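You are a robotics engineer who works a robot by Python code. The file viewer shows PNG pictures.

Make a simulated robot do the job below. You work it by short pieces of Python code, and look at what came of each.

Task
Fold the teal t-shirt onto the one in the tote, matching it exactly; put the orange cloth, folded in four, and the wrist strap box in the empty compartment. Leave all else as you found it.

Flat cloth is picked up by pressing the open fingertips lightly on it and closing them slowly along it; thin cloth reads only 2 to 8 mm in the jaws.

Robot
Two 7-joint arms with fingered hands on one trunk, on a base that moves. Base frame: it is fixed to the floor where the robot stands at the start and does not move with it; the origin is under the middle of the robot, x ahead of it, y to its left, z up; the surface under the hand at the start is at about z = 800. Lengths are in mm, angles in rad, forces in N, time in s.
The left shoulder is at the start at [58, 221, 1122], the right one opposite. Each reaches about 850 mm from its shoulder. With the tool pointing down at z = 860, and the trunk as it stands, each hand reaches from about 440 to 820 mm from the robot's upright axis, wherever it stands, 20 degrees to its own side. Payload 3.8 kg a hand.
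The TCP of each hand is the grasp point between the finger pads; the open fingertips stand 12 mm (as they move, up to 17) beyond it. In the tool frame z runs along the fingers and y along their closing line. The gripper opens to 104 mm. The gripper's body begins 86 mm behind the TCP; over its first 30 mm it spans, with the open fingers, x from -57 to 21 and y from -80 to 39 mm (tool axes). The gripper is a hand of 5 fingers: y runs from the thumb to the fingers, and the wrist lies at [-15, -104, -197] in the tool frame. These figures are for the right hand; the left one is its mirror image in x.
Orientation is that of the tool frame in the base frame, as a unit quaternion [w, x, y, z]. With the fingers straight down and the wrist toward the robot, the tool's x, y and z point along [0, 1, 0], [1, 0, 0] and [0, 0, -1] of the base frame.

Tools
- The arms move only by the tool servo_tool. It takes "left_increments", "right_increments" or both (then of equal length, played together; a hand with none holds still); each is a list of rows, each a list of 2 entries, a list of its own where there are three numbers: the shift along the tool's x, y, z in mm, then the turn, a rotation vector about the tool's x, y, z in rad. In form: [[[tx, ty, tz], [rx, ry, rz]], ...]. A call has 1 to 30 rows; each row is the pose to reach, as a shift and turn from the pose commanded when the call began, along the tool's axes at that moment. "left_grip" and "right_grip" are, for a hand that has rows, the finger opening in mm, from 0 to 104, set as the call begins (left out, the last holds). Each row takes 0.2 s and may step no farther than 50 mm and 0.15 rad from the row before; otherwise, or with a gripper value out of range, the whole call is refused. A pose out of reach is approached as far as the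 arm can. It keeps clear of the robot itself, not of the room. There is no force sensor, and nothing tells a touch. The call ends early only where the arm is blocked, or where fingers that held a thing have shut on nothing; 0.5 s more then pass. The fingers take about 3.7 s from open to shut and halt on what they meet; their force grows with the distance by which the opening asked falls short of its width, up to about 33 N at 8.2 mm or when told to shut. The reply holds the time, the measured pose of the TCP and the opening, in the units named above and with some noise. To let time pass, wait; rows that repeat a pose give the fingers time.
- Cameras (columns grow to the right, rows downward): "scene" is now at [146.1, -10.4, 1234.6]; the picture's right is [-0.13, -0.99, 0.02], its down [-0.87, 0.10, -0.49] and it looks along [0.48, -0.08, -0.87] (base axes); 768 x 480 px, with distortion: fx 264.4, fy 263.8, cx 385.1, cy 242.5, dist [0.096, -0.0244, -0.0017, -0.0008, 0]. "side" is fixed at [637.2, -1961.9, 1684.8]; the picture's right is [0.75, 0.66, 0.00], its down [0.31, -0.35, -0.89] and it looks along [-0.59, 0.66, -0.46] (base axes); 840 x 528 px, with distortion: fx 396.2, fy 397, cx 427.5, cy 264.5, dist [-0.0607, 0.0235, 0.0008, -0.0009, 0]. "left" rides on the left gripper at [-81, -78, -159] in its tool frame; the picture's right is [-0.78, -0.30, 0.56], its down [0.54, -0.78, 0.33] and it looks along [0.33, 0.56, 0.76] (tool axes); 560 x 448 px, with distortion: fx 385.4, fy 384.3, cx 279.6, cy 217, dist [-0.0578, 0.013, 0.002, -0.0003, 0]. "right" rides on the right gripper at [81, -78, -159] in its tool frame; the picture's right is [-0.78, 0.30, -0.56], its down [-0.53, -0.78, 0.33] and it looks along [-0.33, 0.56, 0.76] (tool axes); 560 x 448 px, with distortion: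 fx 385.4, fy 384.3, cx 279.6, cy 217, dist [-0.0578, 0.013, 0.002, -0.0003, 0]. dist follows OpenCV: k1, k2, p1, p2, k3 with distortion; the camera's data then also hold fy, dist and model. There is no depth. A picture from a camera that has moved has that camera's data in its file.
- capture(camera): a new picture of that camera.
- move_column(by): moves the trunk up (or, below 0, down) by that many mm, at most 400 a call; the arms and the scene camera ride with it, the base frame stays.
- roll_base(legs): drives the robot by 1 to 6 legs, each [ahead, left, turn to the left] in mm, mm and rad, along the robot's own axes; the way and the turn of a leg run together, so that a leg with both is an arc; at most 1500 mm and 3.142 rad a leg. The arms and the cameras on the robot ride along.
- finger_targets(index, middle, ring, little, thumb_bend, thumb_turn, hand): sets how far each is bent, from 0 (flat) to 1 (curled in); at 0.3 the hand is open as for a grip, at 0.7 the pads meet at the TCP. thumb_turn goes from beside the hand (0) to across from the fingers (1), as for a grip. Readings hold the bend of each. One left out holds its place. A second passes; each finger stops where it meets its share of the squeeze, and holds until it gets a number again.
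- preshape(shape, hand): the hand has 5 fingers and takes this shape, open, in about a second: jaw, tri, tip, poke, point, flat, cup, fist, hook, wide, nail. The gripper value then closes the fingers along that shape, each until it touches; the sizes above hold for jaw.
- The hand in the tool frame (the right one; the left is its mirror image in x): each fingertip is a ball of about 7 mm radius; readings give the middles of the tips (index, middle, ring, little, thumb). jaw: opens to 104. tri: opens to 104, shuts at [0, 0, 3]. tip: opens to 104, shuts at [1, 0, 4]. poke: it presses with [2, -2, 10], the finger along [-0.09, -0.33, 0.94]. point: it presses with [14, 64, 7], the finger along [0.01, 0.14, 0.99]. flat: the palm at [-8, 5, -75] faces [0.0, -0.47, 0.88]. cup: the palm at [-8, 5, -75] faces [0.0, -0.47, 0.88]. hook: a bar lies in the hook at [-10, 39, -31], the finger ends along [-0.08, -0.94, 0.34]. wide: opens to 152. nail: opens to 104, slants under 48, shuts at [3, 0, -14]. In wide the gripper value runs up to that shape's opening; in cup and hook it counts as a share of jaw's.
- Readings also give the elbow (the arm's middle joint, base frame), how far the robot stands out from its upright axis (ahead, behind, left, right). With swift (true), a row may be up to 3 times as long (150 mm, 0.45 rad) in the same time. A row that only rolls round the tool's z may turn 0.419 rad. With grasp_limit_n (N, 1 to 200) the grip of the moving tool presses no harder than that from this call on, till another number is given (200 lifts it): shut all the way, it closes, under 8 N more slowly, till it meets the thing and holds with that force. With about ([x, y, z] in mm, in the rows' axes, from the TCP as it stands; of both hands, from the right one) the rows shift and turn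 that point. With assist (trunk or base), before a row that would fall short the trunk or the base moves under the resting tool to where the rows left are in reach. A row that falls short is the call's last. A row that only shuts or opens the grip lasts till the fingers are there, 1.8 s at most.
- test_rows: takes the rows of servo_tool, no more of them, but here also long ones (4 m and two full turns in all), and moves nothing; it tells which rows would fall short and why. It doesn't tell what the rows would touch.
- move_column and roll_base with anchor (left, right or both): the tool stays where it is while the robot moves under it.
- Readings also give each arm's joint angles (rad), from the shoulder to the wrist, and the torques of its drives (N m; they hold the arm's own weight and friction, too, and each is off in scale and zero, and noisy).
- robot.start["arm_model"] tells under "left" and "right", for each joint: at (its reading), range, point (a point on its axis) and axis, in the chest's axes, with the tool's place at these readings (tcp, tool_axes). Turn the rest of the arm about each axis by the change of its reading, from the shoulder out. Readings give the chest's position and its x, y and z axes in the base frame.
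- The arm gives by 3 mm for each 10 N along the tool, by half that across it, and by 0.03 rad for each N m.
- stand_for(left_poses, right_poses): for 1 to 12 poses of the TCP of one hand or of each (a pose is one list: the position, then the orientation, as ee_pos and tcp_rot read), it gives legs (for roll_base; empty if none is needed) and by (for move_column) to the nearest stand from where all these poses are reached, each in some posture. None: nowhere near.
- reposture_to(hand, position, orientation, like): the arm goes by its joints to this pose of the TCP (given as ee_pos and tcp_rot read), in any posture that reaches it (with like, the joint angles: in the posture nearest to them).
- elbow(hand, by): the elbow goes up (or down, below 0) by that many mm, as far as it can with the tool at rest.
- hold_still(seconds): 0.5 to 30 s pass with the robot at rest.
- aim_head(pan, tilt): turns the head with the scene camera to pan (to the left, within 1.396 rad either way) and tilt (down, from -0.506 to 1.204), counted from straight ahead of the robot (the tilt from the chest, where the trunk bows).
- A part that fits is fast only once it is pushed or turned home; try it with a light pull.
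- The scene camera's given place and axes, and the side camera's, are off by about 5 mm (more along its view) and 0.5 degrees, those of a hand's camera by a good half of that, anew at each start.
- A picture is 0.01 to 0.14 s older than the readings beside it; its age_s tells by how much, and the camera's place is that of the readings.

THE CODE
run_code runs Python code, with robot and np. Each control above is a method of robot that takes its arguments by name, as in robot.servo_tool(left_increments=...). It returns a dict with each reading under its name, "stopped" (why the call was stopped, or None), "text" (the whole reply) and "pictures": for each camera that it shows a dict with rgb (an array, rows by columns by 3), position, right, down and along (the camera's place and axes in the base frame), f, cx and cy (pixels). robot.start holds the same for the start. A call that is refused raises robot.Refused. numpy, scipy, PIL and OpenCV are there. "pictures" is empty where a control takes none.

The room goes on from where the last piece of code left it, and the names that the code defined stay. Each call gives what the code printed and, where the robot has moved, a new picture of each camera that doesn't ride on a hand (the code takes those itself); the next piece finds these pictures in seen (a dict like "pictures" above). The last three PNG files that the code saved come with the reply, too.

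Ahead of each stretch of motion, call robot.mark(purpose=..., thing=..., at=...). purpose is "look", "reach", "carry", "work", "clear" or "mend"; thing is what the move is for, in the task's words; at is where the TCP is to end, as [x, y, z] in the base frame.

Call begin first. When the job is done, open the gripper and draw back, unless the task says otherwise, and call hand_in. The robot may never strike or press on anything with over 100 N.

Request:
begin()

```text
The code runs in /workdir/runs/start0.
t: 0.0
left_ee_pos: [520.1, 50.2, 1016.8]
left_tcp_rot: [0.002, 0.708, 0.706, 0.002]
left_opening: 103.6
left_shape: jaw
left_bend: [0.3, 0.3, 0.3, 0.3, 0.3, 0.97]
left_fingertips: [[-6.2, 58.4, 3.9], [10.5, 58.8, 4.3], [28.4, 60.1, -0.5], [42.2, 56.6, -18.9], [-0.2, -59.2, 2.1]]
left_joint angles: [1.618, 0.585, -1.173, 1.946, 0.955, -1.709, 1.183]
left_joint torques: [14.42, 0.11, 7.57, 0.61, -0.65, 0.37, -0.07]
left_elbow: [316.1, 360.2, 1101.9]
right_ee_pos: [406.4, -283.4, 966.7]
right_tcp_rot: [0.001, 0.706, 0.708, 0.001]
right_opening: 103.6
right_shape: jaw
right_bend: [0.3, 0.3, 0.3, 0.3, 0.3, 0.97]
right_fingertips: [[6.5, 58.3, 3.1], [-10.7, 58.8, 3.8], [-28.2, 59.6, 0.6], [-42.8, 56.3, -18.7], [0.1, -58.5, 1.8]]
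right_joint angles: [0.506, 2.042, -0.288, 2.485, 1.354, -0.836, 1.0]
right_joint torques: [8.37, 10.63, 5.76, -2.75, -0.64, 0.42, 0.0]
right_elbow: [43.9, -485.0, 1249.9]
trunk travel left (down, up): [-203.0, 254.0]
robot x, y, heading: [-0.2, -0.3, 0.001]
stands out: [600.0, 320.0, 430.0, 570.0]
chest position: [19.3, -0.1, 1129.0]
chest axes: [[0.9857, 0.0, -0.1686], [0.0, 1.0, 0.0001], [0.1686, -0.0001, 0.9857]]
head pan, tilt: [-0.133, 0.895]
at 0 s; pictures: scene, side
```

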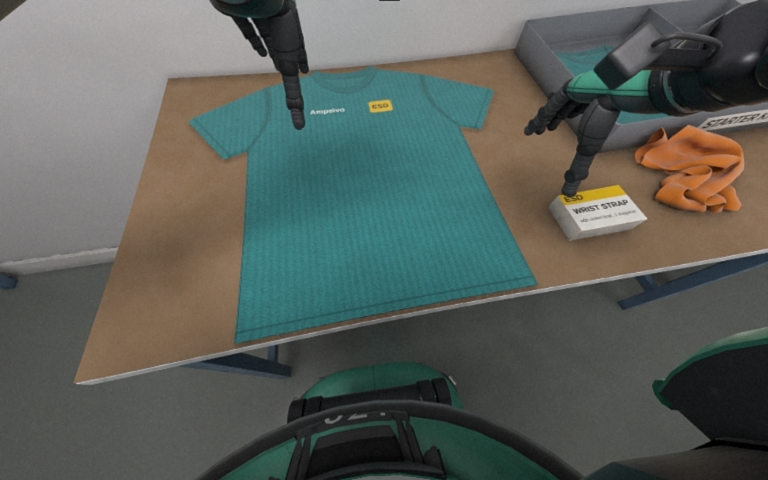

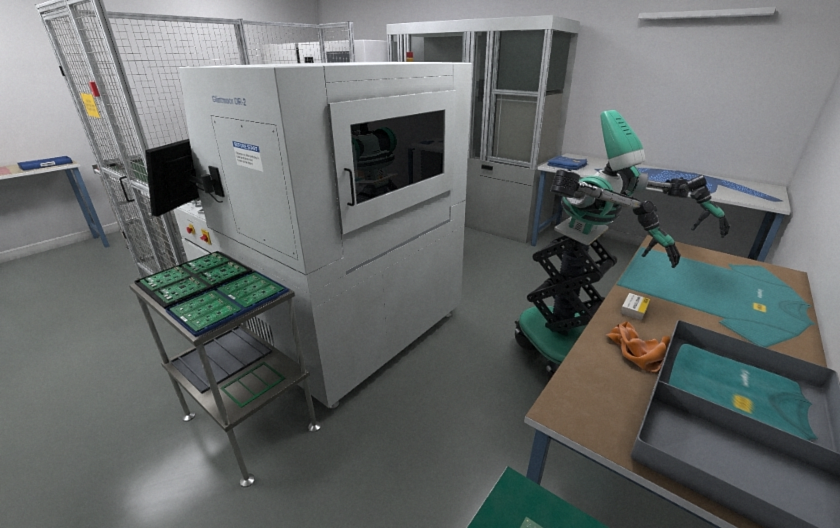

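```python
import numpy as np, cv2
from PIL import Image
print(robot.start.keys())
for k,v in robot.start['pictures'].items():
    print(k,{a:(b if a!='rgb' else b.shape) for a,b in v.items()})
print(robot.start['arm_model'])
P=robot.start['pictures']
def crop(p,box,s,name):
    im=Image.fromarray(p['rgb']).crop(box); im=im.resize((int(im.width*s),int(im.height*s)),Image.LANCZOS); im.save(name)
crop(P['side'],(560,200,840,528),4,'a.png')
crop(P['scene'],(0,0,768,480),2,'b.png')
r=robot.capture(camera='right')
print(r.keys())
Image.fromarray(r['pictures']['right']['rgb']).save('c.png')
```

```text
dict_keys(['stopped', 'text', 't', 'left_ee_pos', 'left_tcp_rot', 'left_opening', 'left_shape', 'left_bend', 'left_fingertips', 'left_joint angles', 'left_joint torques', 'left_elbow', 'right_ee_pos', 'right_tcp_rot', 'right_opening', 'right_shape', 'right_bend', 'right_fingertips', 'right_joint angles', 'right_joint torques', 'right_elbow', 'trunk travel left (down, up)', 'robot x, y, heading', 'stands out', 'chest position', 'chest axes', 'head pan, tilt', 'pictures', 'arm_model'])
scene {'position': array([ 146.1,  -10.4, 1234.6]), 'right': array([-0.1304, -0.9912,  0.0223]), 'down': array([-0.8676,  0.1032, -0.4865]), 'along': array([ 0.4799, -0.0828, -0.8734]), 'f': 264.4, 'cx': 385.1, 'cy': 242.5, 'fy': 263.8, 'dist': array([ 0.096 , -0.0244, -0.0017, -0.0008,  0.    ]), 'model': 'radial', 'age_s': 0.028, 'rgb': (480, 768, 3)}
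right {'position': array([ 326.9, -202.7, 1126. ]), 'right': array([ 0.2951, -0.7755,  0.5581]), 'down': array([-0.7741, -0.5365, -0.3362]), 'along': array([ 0.5602, -0.3327, -0.7586]), 'f': 385.4, 'cx': 279.6, 'cy': 217.0, 'fy': 384.3, 'dist': array([-0.0578,  0.013 ,  0.002 , -0.0003,  0.    ]), 'model': 'radial', 'age_s': 0.033, 'rgb': (448, 560, 3)}
left {'position': array([ 440. ,  -30.7, 1175.1]), 'right': array([-0.2945, -0.7749, -0.5592]), 'down': array([-0.7724,  0.5376, -0.3382]), 'along': array([ 0.5626,  0.3323, -0.757 ]), 'f': 385.4, 'cx': 279.6, 'cy': 217.0, 'fy': 384.3, 'dist': array([-0.0578,  0.013 ,  0.002 , -0.0003,  0.    ]), 'model': 'radial', 'age_s': 0.024, 'rgb': (448, 560, 3)}
side {'position': array([  637.2, -1961.9,  1684.8]), 'right': array([0.7479, 0.6638, 0.    ]), 'down': array([ 0.3084, -0.3475, -0.8855]), 'along': array([-0.5878,  0.6623, -0.4646]), 'f': 396.2, 'cx': 427.5, 'cy': 264.5, 'fy': 397.0, 'dist': array([-0.0607,  0.0235,  0.0008, -0.0009,  0.    ]), 'model': 'radial', 'age_s': 0.038, 'rgb': (528, 840, 3)}
{'left': {'at': [1.61722, 0.58503, -1.17269, 1.94604, 0.95539, -1.7092, 1.18368], 'range': [[-1.15192, 2.96706], [-0.40143, 2.56563], [-2.56563, 2.56563], [0.03491, 2.51327], [-2.86234, 2.86234], [-2.00713, 2.00713], [-3.00197, 3.00197]], 'point': [[39.7, 152.1, 0.2], [39.7, 221.2, 0.2], [112.7, 269.5, 3.6], [297.4, 359.7, 23.7], [341.5, 270.3, 67.9], [375.1, 65.6, 150.0], [415.4, 65.5, 112.6]], 'axis': [[0.0, -1.0, 0.0001], [-0.0467, 0.0001, 0.9989], [-0.8328, -0.5522, -0.0389], [0.2568, -0.3232, -0.9108], [-0.1509, 0.9174, -0.3681], [-0.6313, -0.376, -0.6783], [-0.7326, 0.0021, 0.6806]], 'slides': [False, False, False, False, False, False, False], 'tcp': [512.5, 50.2, -25.9], 'tool_axes': [[0.0026, 1.0, -0.0003], [0.9845, -0.0025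, 0.1755], [0.1755, -0.0008, -0.9845]]}, 'right': {'at': [0.50702, 2.04256, -0.2885, 2.48517, 1.35368, -0.83601, 1.00095], 'range': [[-1.15192, 2.96706], [-0.40143, 2.56563], [-2.56563, 2.56563], [0.03491, 2.51327], [-2.86234, 2.86234], [-2.00713, 2.00713], [-3.00197, 3.00197]], 'point': [[39.7, -152.0, 0.2], [39.7, -221.0, 0.2], [20.4, -299.1, 35.0], [3.7, -485.0, 123.5], [102.1, -438.3, 119.0], [271.9, -298.5, 82.0], [312.1, -298.5, 44.5]], 'axis': [[0.0, -1.0, 0.0001], [-0.8741, 0.0, -0.4857], [-0.2208, -0.8907, 0.3973], [-0.166, 0.4358, 0.8846], [0.7614, 0.6267, -0.1658], [0.5762, -0.537, 0.6162], [0.7309, 0.0011, -0.6825]], 'slides': [False, False, False, False, False, False, False], 'tcp': [408.9, -283.4, -94.2], 'tool_axes': [[-0.0029, 1.0, -0.0015], [0.9849, 0.0031, 0.173], [0.173, -0.0009, -0.9849]]}}
dict_keys(['stopped', 'text', 'taken', 'pictures'])
at 0 s; pictures: a.png, b.png, c.png
```

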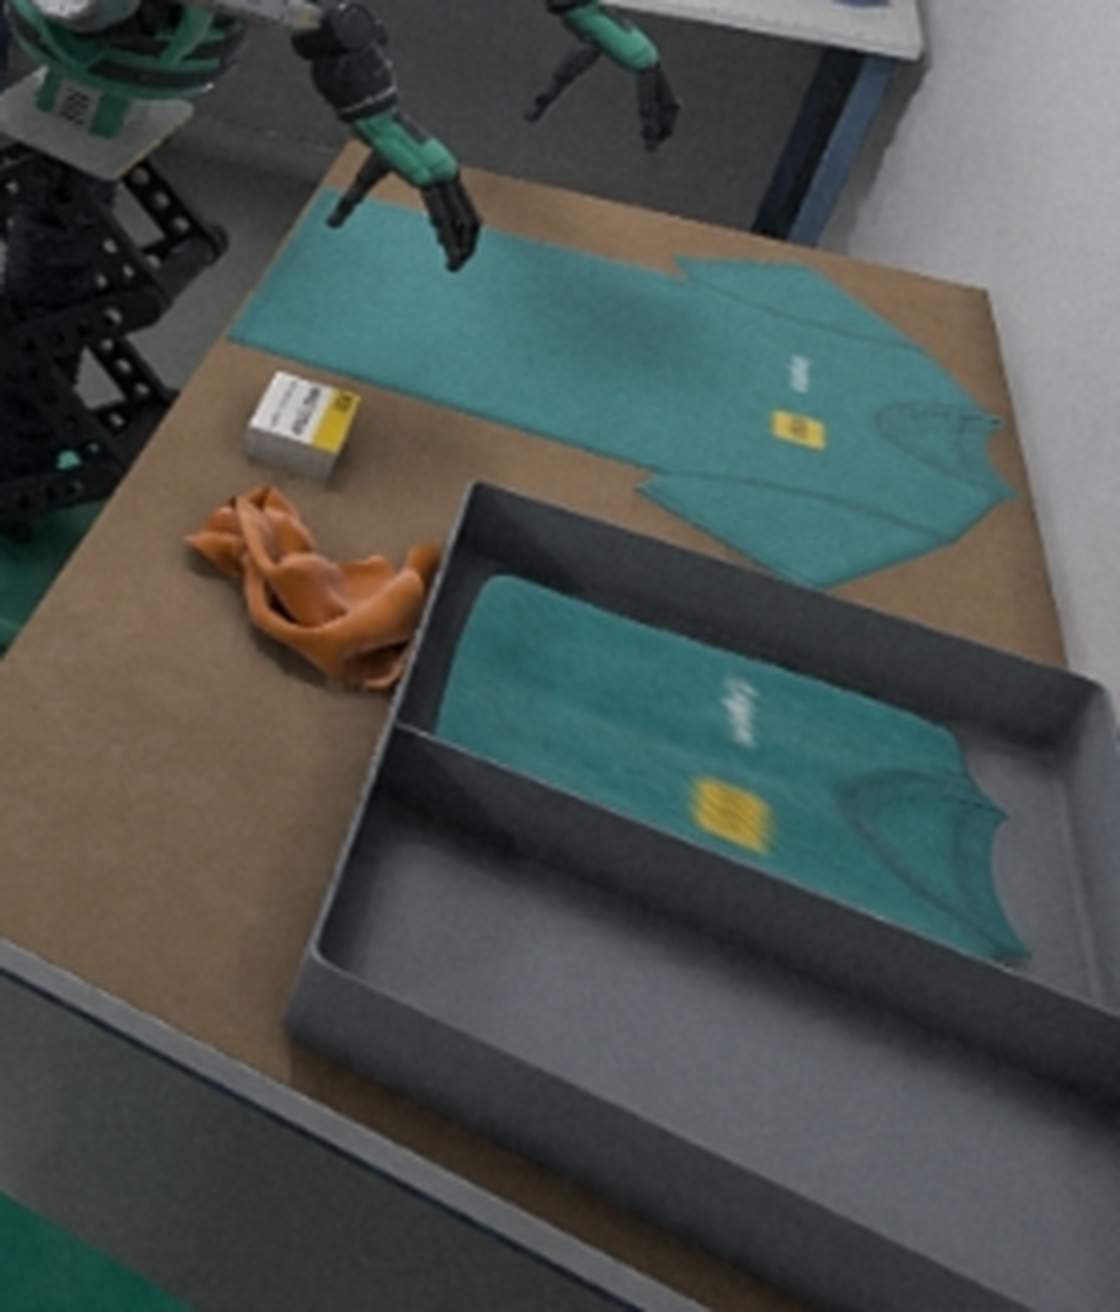

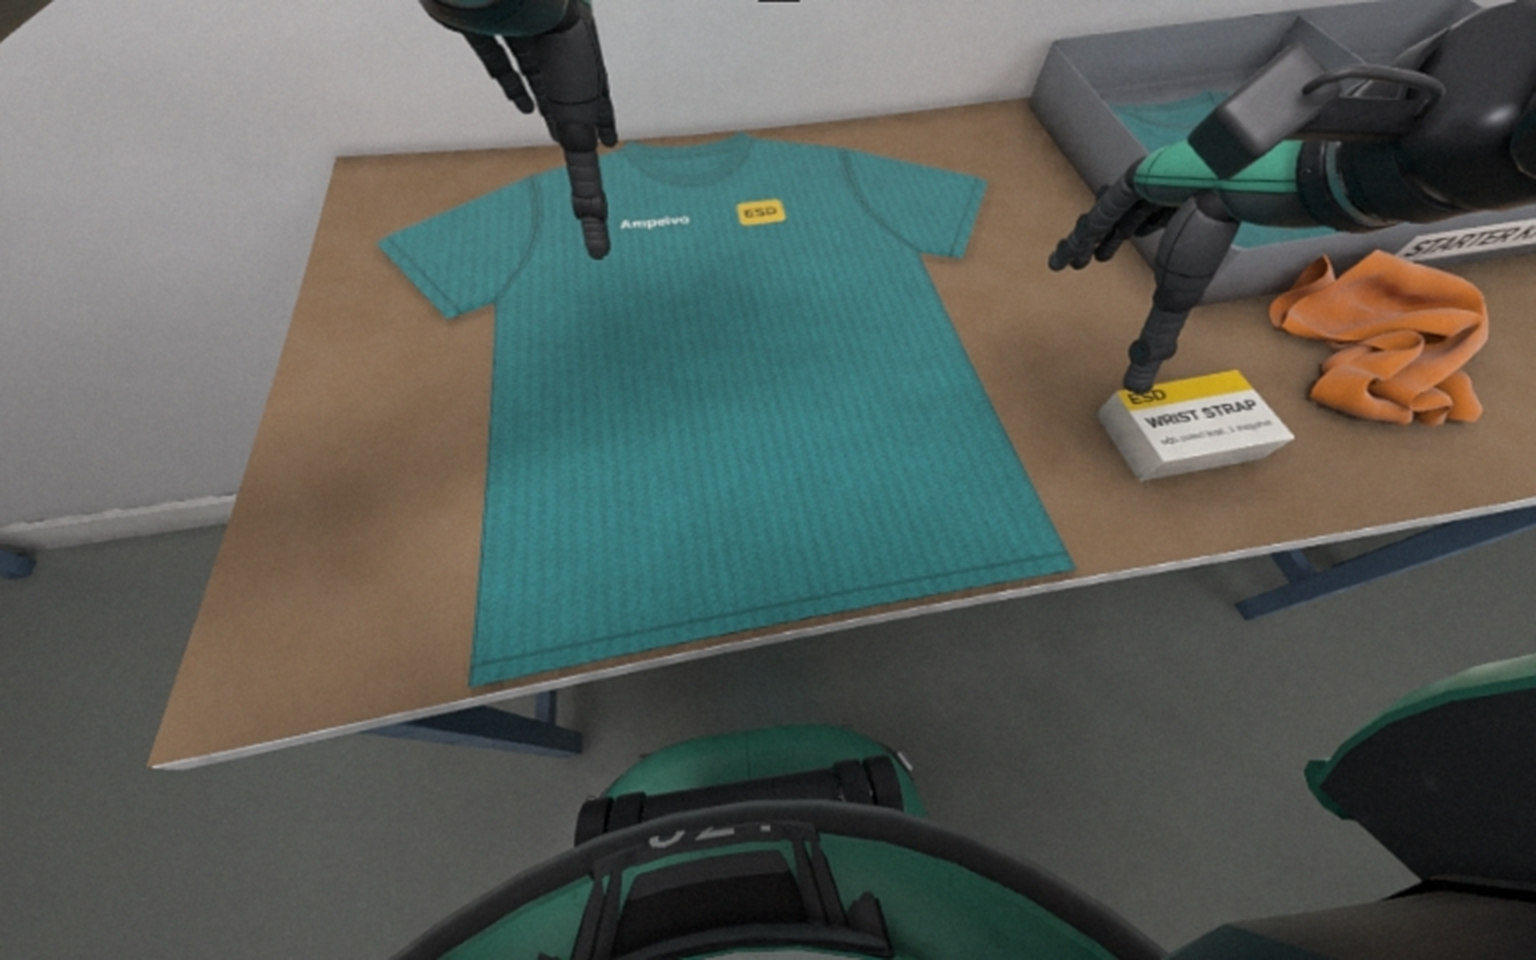

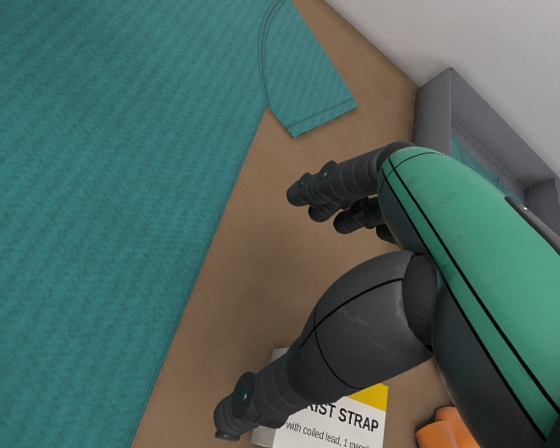

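```python
from scipy.spatial.transform import Rotation as Rot
def Kmat(p): return np.array([[p['f'],0,p['cx']],[0,p.get('fy',p['f']),p['cy']],[0,0,1.]])
def Rc(p):
    R=np.array([p['right'],p['down'],p['along']],float)
    u,s,vt=np.linalg.svd(R); return u@vt
def ray(p,u,v):
    n=cv2.undistortPointsIter(np.array([[[u,v]]],float),Kmat(p),np.array(p['dist'],float),None,None,(3,100,1e-9))[0,0]
    d=Rc(p).T@np.array([n[0],n[1],1.]); return d/np.linalg.norm(d)
def bp(p,u,v,z=800):
    d=ray(p,u,v); o=np.array(p['position'],float); return o+d*(z-o[2])/d[2]
def proj(p,X):
    X=np.asarray(X,float); c=(X-np.array(p['position']))@Rc(p).T
    z=np.maximum(c[...,2],1e-3)
    x=c[...,0]/z;y=c[...,1]/z; k1,k2,p1,p2,k3=p['dist']; r2=x*x+y*y
    f=1+k1*r2+k2*r2*r2+k3*r2**3
    xd=x*f+2*p1*x*y+p2*(r2+2*x*x); yd=y*f+p1*(r2+2*y*y)+2*p2*x*y
    u=xd*p['f']+p['cx']; v=yd*p.get('fy',p['f'])+p['cy']
    bad=(c[...,2]<=1)|(r2>3.3)
    return np.stack([np.where(bad,-1e4,u),np.where(bad,-1e4,v)],-1)
def tri(obs):
    A=np.zeros((3,3));b=np.zeros(3)
    for p,u,v in obs:
        d=ray(p,u,v);M=np.eye(3)-np.outer(d,d);A+=M;b+=M@np.array(p['position'])
    X=np.linalg.solve(A,b)
    res=[np.linalg.norm(np.cross(X-np.array(p['position']),ray(p,u,v))) for p,u,v in obs]
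    return X,res
def ortho(p,xr,yr,z=800,s=1.0,name=None,grid=50):
    xs=np.arange(xr[1],xr[0],-1/s); ys=np.arange(yr[1],yr[0],-1/s)
    X,Y=np.meshgrid(xs,ys,indexing='ij')
    uv=proj(p,np.stack([X,Y,np.full_like(X,z)],-1)).astype(np.float32)
    im=cv2.remap(p['rgb'],uv[...,0],uv[...,1],cv2.INTER_CUBIC)
    if grid:
        im=im.copy(); ov=im.copy()
        for x in range(int(np.ceil(xr[0]/grid)*grid),int(xr[1]),grid):
            r=int(round((xr[1]-x)*s)); cv2.line(ov,(0,r),(im.shape[1],r),(255,255,255),1)
        for y in range(int(np.ceil(yr[0]/grid)*grid),int(yr[1]),grid):
            c=int(round((yr[1]-y)*s)); cv2.line(ov,(c,0),(c,im.shape[0]),(255,255,255),1)
        im=cv2.addWeighted(im,0.78,ov,0.22,0)
        for x in range(int(np.ceil(xr[0]/grid)*grid),int(xr[1]),grid):
            r=int(round((xr[1]-x)*s)); cv2.putText(im,str(x),(2,r-2),0,0.4,(255,255,0),1)
        for y in range(int(np.ceil(yr[0]/grid)*grid),int(yr[1]),grid):
            c=int(round((yr[1]-y)*s)); cv2.putText(im,str(y),(c+2,12),0,0.4,(255,255,0),1)
    if name: Image.fromarray(im).save(name)
    return im
ortho(P['scene'],(150,1100),(-1000,550),800,1,'a.png')
ortho(P['side'],(150,1100),(-1400,550),800,0.85,'b.png')
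print(tri([(P['scene'],537,285),(P['side'],560+230/4,200+340/4)]))
print(tri([(P['scene'],235.5,343),(P['side'],560+322/4,200+190/4)]))
print(tri([(P['scene'],168,79),(P['side'],560+988/4,200+290/4)]))
print(tri([(P['scene'],381,106),(P['side'],560+798/4,200+429/4)]))
print(tri([(P['scene'],1055/2,41/2),(P['side'],560+1100/4,200+680/4)]))
Image.fromarray(P['left']['rgb']).save('c.png')
```

```text
(array([ 274.75992342, -295.07615949,  803.41106911]), [np.float64(4.247092700845717), np.float64(4.247092700845754)])
(array([239.97859105, 190.17743919, 804.22588437]), [np.float64(0.27844939562488746), np.float64(0.2784493956248966)])
(array([934.90120934, 440.60567105, 797.64204899]), [np.float64(7.377939569795267), np.float64(7.377939569795603)])
(array([784.02369451, -91.96494611, 803.88156065]), [np.float64(4.438600725483285), np.float64(4.438600725483381)])
(array([ 975.73543709, -510.70734922,  876.32398996]), [np.float64(4.063018151067763), np.float64(4.0630181510675785)])
at 0 s; pictures: a.png, b.png, c.png
```

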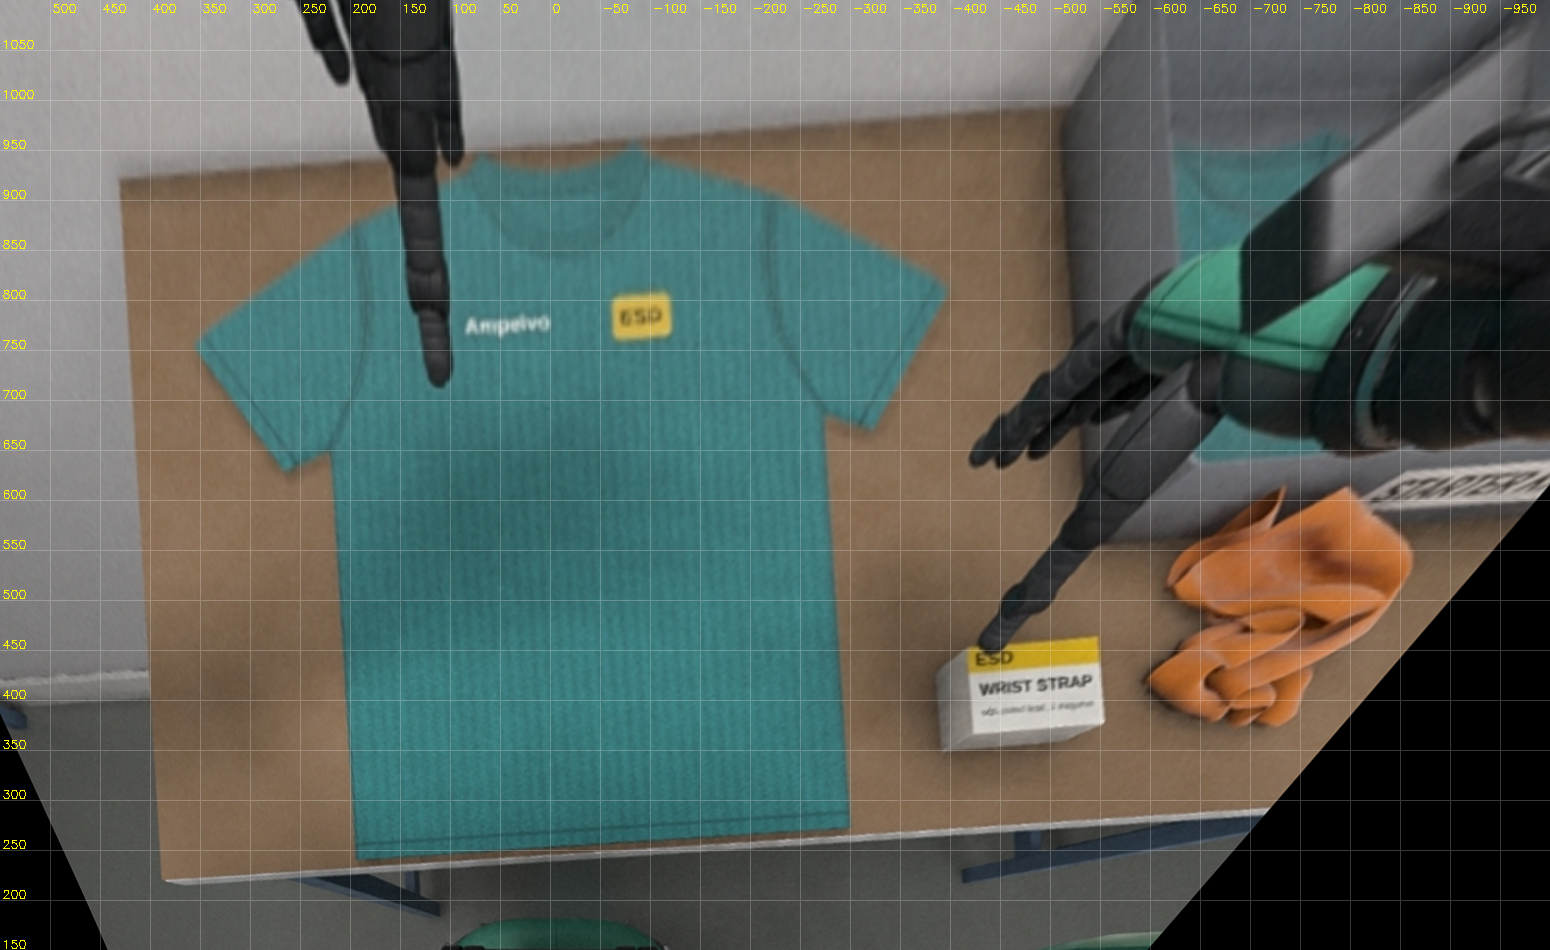

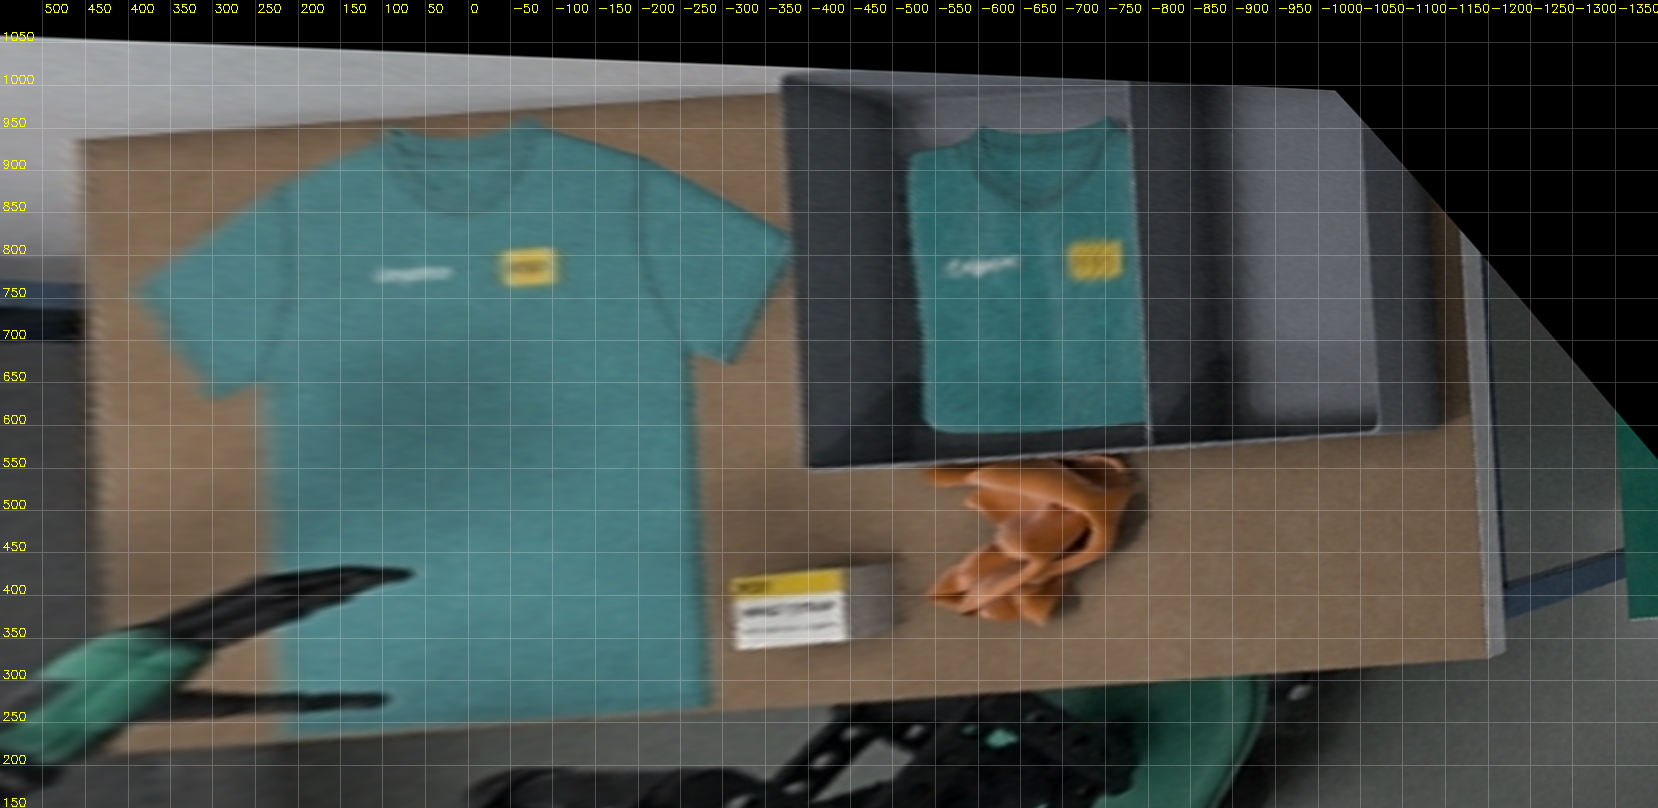

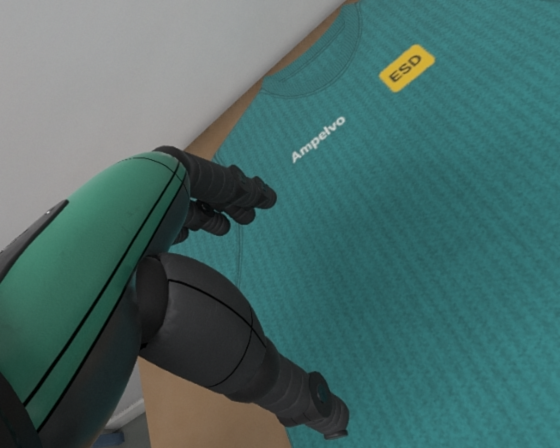

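```python
def cap(c,n=1):
    ps=[robot.capture(camera=c)['pictures'][c] for _ in range(n)]
    p=dict(ps[-1]); p['rgb']=np.clip(np.mean([q['rgb'].astype(float) for q in ps],0)+0.5,0,255).astype(np.uint8); return p
S0=cap('side',6); C0=cap('scene',4)
def crop(p,box,s,name,gam=1.0):
    a=p['rgb']
    if gam!=1: a=(255*(a/255.)**gam).astype(np.uint8)
    im=Image.fromarray(a).crop(box); im=im.resize((int(im.width*s),int(im.height*s)),Image.BICUBIC); im.save(name)
crop(S0,(490,90,740,400),4,'a.png',0.6)
crop(S0,(650,310,840,470),7,'b.png',0.7)
crop(C0,(500,0,768,240),5,'c.png',0.8)
print(robot.capture(camera='side')['text'])
```

```text
taken
at 0 s; pictures: a.png, b.png, c.png
```

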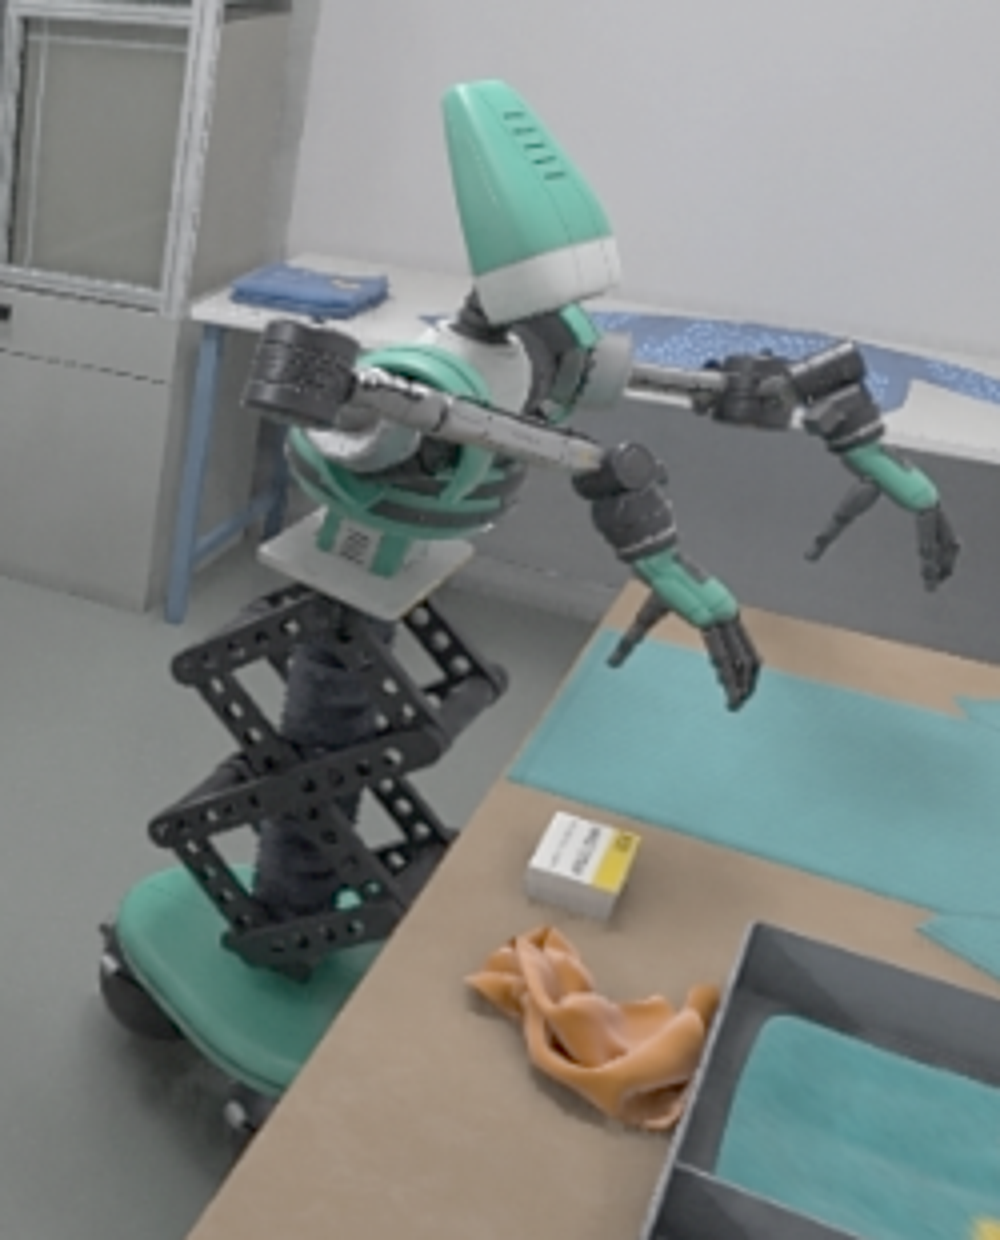

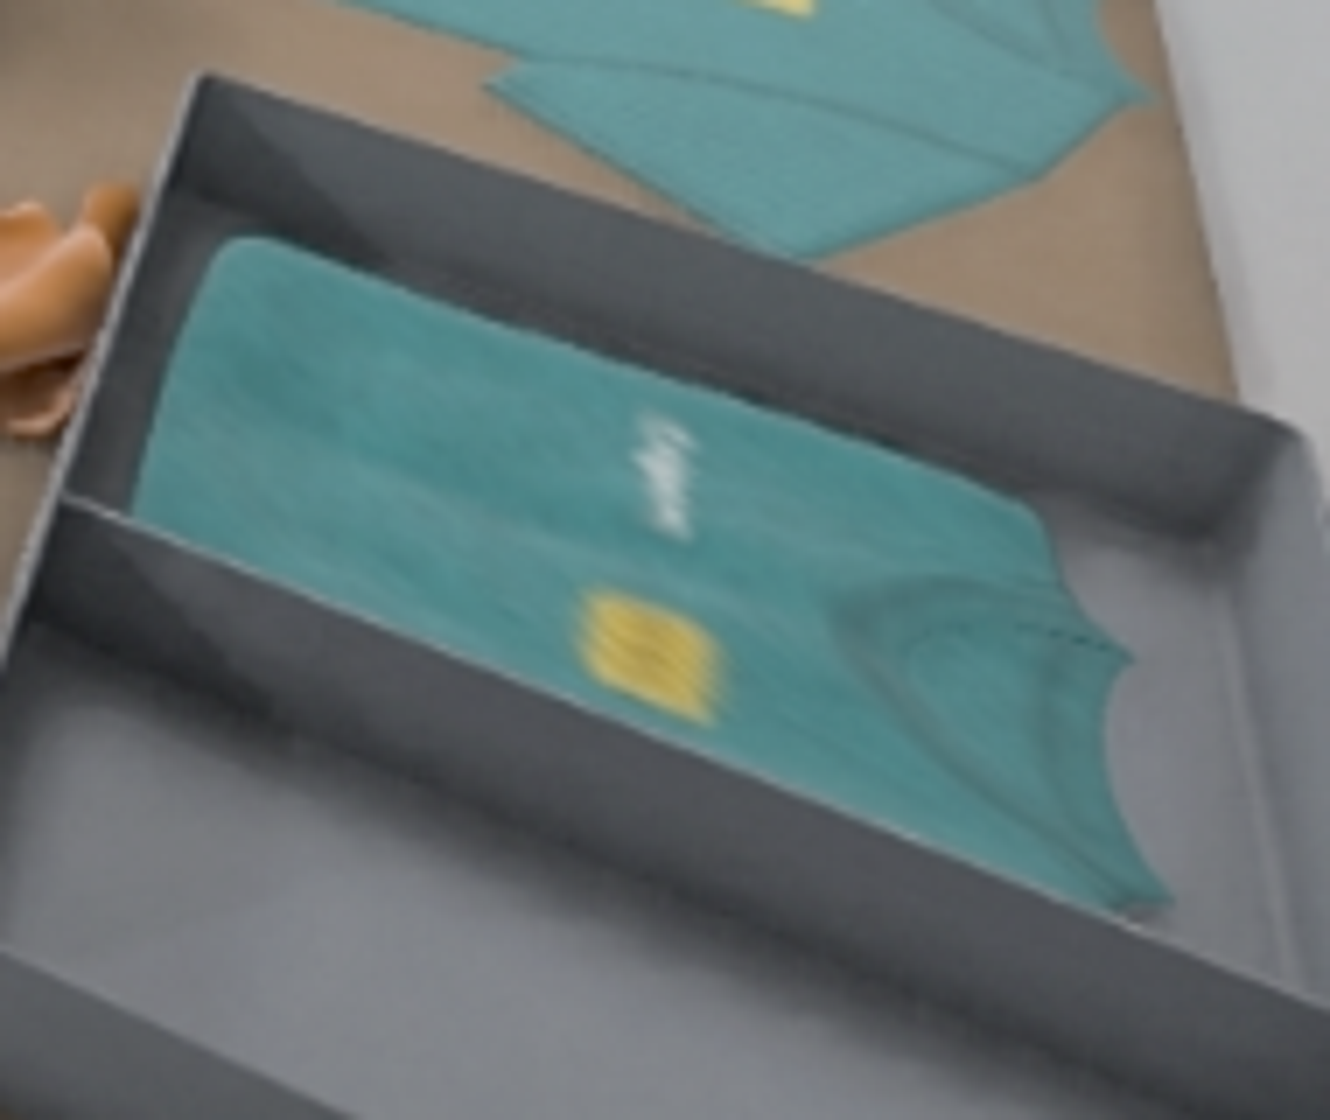

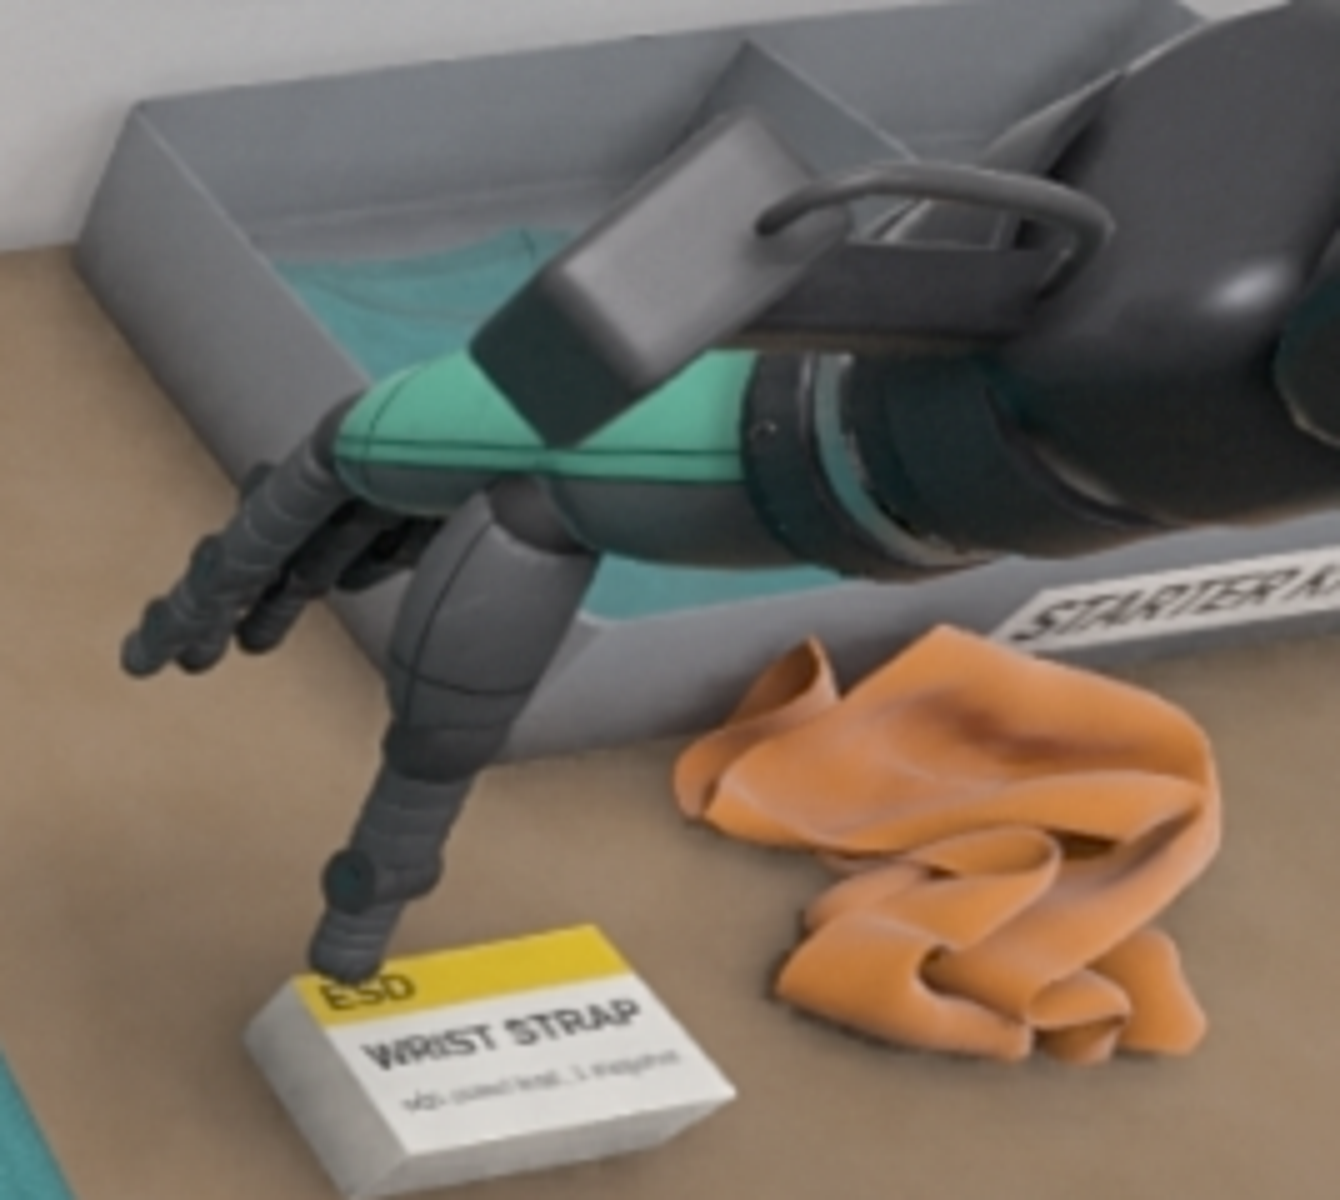

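```python
def bpy(p,u,v,y):
    d=ray(p,u,v); o=np.array(p['position'],float); return o+d*(y-o[1])/d[1]
def s4(u,v): return 490+u/4-0.375, 90+v/4-0.375
for nm,(u,v),ys in [('up front near',(430,745),(-100,-120)),('up back near',(185,668),(-100,-120)),('up front far',(495,683),(100,120)),('low back near',(163,830),(-100,-120)),('plate near front',(390,620),(-100,-120,-140)),('plate near back',(260,552),(-100,-120,-140)),('plate far front',(475,548),(100,120,140)),('chest front',(525,480),(50,100))]:
    print(nm,[bpy(S0,*s4(u,v),y).round() for y in ys])
AM=robot.start['arm_model']
def fk(h,q):
    m=AM[h]; R=np.eye(3); t=np.zeros(3); pts=[];axs=[]
    for i in range(7):
        a=np.array(m['axis'][i]);a=a/np.linalg.norm(a);p=np.array(m['point'][i])
        pts.append(R@p+t);axs.append(R@a)
        Ri=Rot.from_rotvec(a*(q[i]-m['at'][i])).as_matrix()
        t=R@(p-Ri@p)+t; R=R@Ri
    T=np.array(m['tool_axes']).T; u,s,vt=np.linalg.svd(T);T=u@vt
    return R@np.array(m['tcp'])+t,R@T,np.array(pts),np.array(axs)
st=robot.start
Cp=np.array(st['chest position']);CR=np.array(st['chest axes']).T
for h in('left','right'):
    p,R,pts,_=fk(h,st[h+'_joint angles']); print(CR@p+Cp, (CR@R).round(2)); print((pts@CR.T+Cp).round())
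def q2R(q): return Rot.from_quat([q[1],q[2],q[3],q[0]]).as_matrix()
def R2q(R):
    q=Rot.from_matrix(R).as_quat(); return [q[3],q[0],q[1],q[2]]
RD=np.array([[0,1,0],[1,0,0],[0,0,-1.]]).T
def Rz(a): return Rot.from_rotvec([0,0,a]).as_matrix()
def Ry(a): return Rot.from_rotvec([0,a,0]).as_matrix()
def Rx(a): return Rot.from_rotvec([a,0,0]).as_matrix()
for x in (250,300,350,400,750,800,850,900):
    r=robot.stand_for(left_poses=[[x,200,812]+R2q(RD)])
    print(x,{k:v for k,v in r.items() if k!='pictures'})
```

```text
up front near [array([ 132., -100.,  714.]), array([ 138., -120.,  724.])]
up back near [array([-212., -100.,  708.]), array([-202., -120.,  718.])]
up front far [array([143., 100., 729.]), array([138., 120., 720.])]
low back near [array([-210., -100.,  444.]), array([-201., -120.,  457.])]
plate near front [array([  52., -100.,  862.]), array([  58., -120.,  871.]), array([  64., -140.,  880.])]
plate near back [array([-130., -100.,  903.]), array([-122., -120.,  912.]), array([-114., -140.,  920.])]
plate far front [array([ 79., 100., 906.]), array([ 74., 120., 899.]), array([ 68., 140., 891.])]
chest front [array([ 134.,   50., 1027.]), array([ 122.,  100., 1011.])]
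[ 520.24604975   50.12152135 1017.34498835] [[ 0.    1.    0.01]
 [ 1.   -0.   -0.  ]
 [-0.    0.01 -1.  ]]
[[  58.  152. 1123.]
 [  58.  221. 1123.]
 [ 131.  269. 1114.]
 [ 316.  360. 1102.]
 [ 367.  270. 1139.]
 [ 414.   65. 1214.]
 [ 448.   65. 1170.]]
[ 406.40967332 -283.33189751  966.95178925] [[-0.  1.  0.]
 [ 1.  0. -0.]
 [-0.  0. -1.]]
[[  58. -152. 1122.]
 [  58. -221. 1122.]
 [  45. -299. 1160.]
 [  44. -485. 1250.]
 [ 140. -438. 1229.]
 [ 301. -299. 1164.]
 [ 334. -299. 1120.]]
250 {'stopped': None, 'text': 'legs: []\nby: 200.0', 'legs': [], 'by': 200.0}
300 {'stopped': None, 'text': 'legs: []\nby: 100.0', 'legs': [], 'by': 100.0}
350 {'stopped': None, 'text': 'legs: []\nby: 100.0', 'legs': [], 'by': 100.0}
400 {'stopped': None, 'text': 'legs: []\nby: 0.0', 'legs': [], 'by': 0.0}
750 {'stopped': None, 'text': 'legs: [[75.0, 0.0, 0.0]]\nby: -100.0', 'legs': [[75.0, 0.0, 0.0]], 'by': -100.0}
800 {'stopped': None, 'text': 'legs: [[150.0, 0.0, 0.0]]\nby: -100.0', 'legs': [[150.0, 0.0, 0.0]], 'by': -100.0}
850 {'stopped': None, 'text': 'legs: [[150.0, 0.0, 0.0]]\nby: -100.0', 'legs': [[150.0, 0.0, 0.0]], 'by': -100.0}
900 {'stopped': None, 'text': 'legs: [[150.0, 0.0, 0.0], [0.0, 0.0, -0.262]]\nby: -100.0', 'legs': [[150.0, 0.0, 0.0], [0.0, 0.0, -0.262]], 'by': -100.0}
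at 0 s; pictures: scene, side
```

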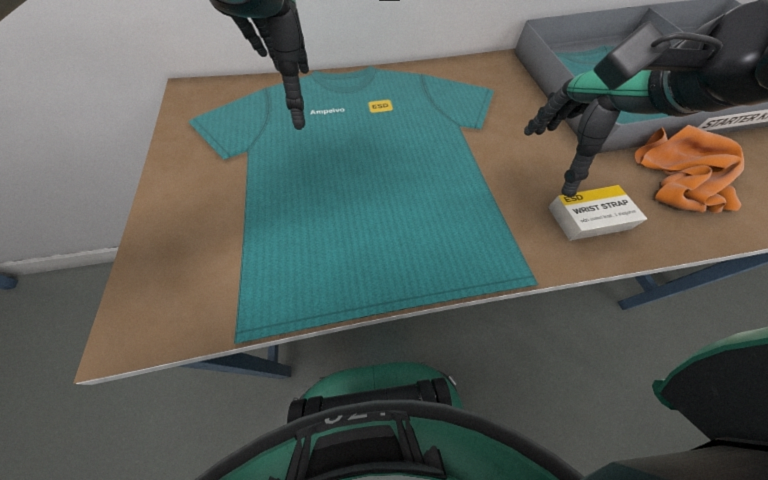

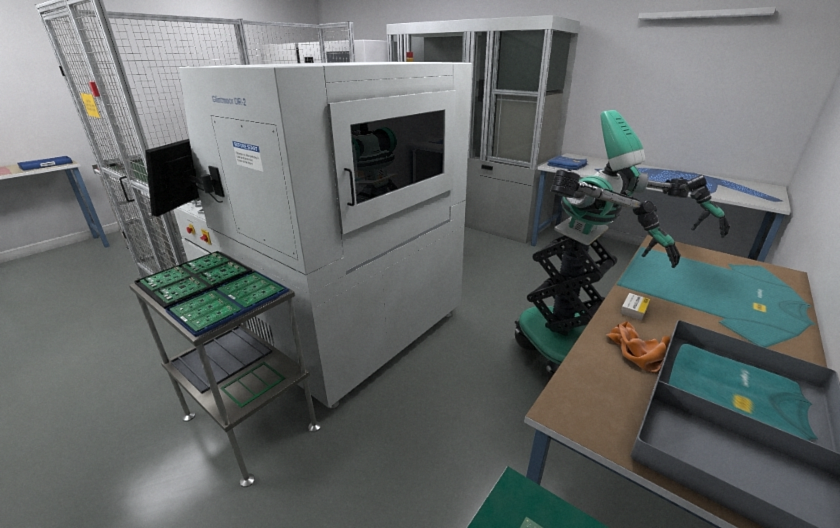

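```python
TH=0.065; O=np.array([249.,-53.,0]); RT=Rz(TH)
def W(u,v,z): return O+RT@np.array([u,v,z],float)
def Tt(X): return (np.asarray(X,float)-O)@RT
def tortho(p,ur,vr,z=802,s=1.0,name=None,grid=50,gam=1.0):
    us=np.arange(ur[1],ur[0],-1/s); vs=np.arange(vr[1],vr[0],-1/s)
    U,V=np.meshgrid(us,vs,indexing='ij')
    X=np.stack([U,V,np.full_like(U,z)],-1)@RT.T+O
    uv=proj(p,X).astype(np.float32)
    im=cv2.remap(p['rgb'],uv[...,0],uv[...,1],cv2.INTER_CUBIC)
    if gam!=1: im=(255*(im/255.)**gam).astype(np.uint8)
    if grid:
        im=im.copy(); ov=im.copy()
        gu=range(int(np.ceil(ur[0]/grid)*grid),int(ur[1]),grid); gv=range(int(np.ceil(vr[0]/grid)*grid),int(vr[1]),grid)
        for x in gu:
            r=int(round((ur[1]-x)*s)); cv2.line(ov,(0,r),(im.shape[1],r),(255,255,255),1)
        for y in gv:
            c=int(round((vr[1]-y)*s)); cv2.line(ov,(c,0),(c,im.shape[0]),(255,255,255),1)
        im=cv2.addWeighted(im,0.8,ov,0.2,0)
        for x in gu:
            r=int(round((ur[1]-x)*s)); cv2.putText(im,str(x),(2,r-2),0,0.4,(255,255,0),1)
        for y in gv:
            c=int(round((vr[1]-y)*s)); cv2.putText(im,str(y),(c+2,12),0,0.4,(255,255,0),1)
    if name: Image.fromarray(im).save(name)
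    return im
tortho(C0,(-50,750),(-500,480),802,1.5,'a.png')
tortho(S0,(250,750),(-1150,-400),825,2,'b.png',gam=0.8)
L0=cap('left',3);R0=cap('right',3)
a=tortho(L0,(-50,750),(-500,480),802,1.0);b=tortho(R0,(-50,750),(-500,480),802,1.0)
Image.fromarray(np.hstack([a,b])).save('c.png')
for nm,uv in [('mach corner near',(331,404)),('mach corner far',(453,313)),('cart leg',(314,428)),('cart leg2',(247,481)),('table leg',(535,482))]:
    print(nm,Tt(bp(S0,*uv,0)).round())
print('legs',Tt(bp(C0,290,372,0)).round(),Tt(bp(C0,620,303,0)).round())
print('robot',Tt([0,0,0]))
```

```text
mach corner near [-1114. -1025.     0.]
mach corner far [-1083.   110.     0.]
cart leg [-1057. -1186.     0.]
cart leg2 [-1059. -1564.     0.]
table leg [ -27. -763.    0.]
legs [ 46. 387.   0.] [   57. -1113.     0.]
robot [-245.03159802   69.06168238    0.        ]
at 0 s; pictures: a.png, b.png, c.png
```

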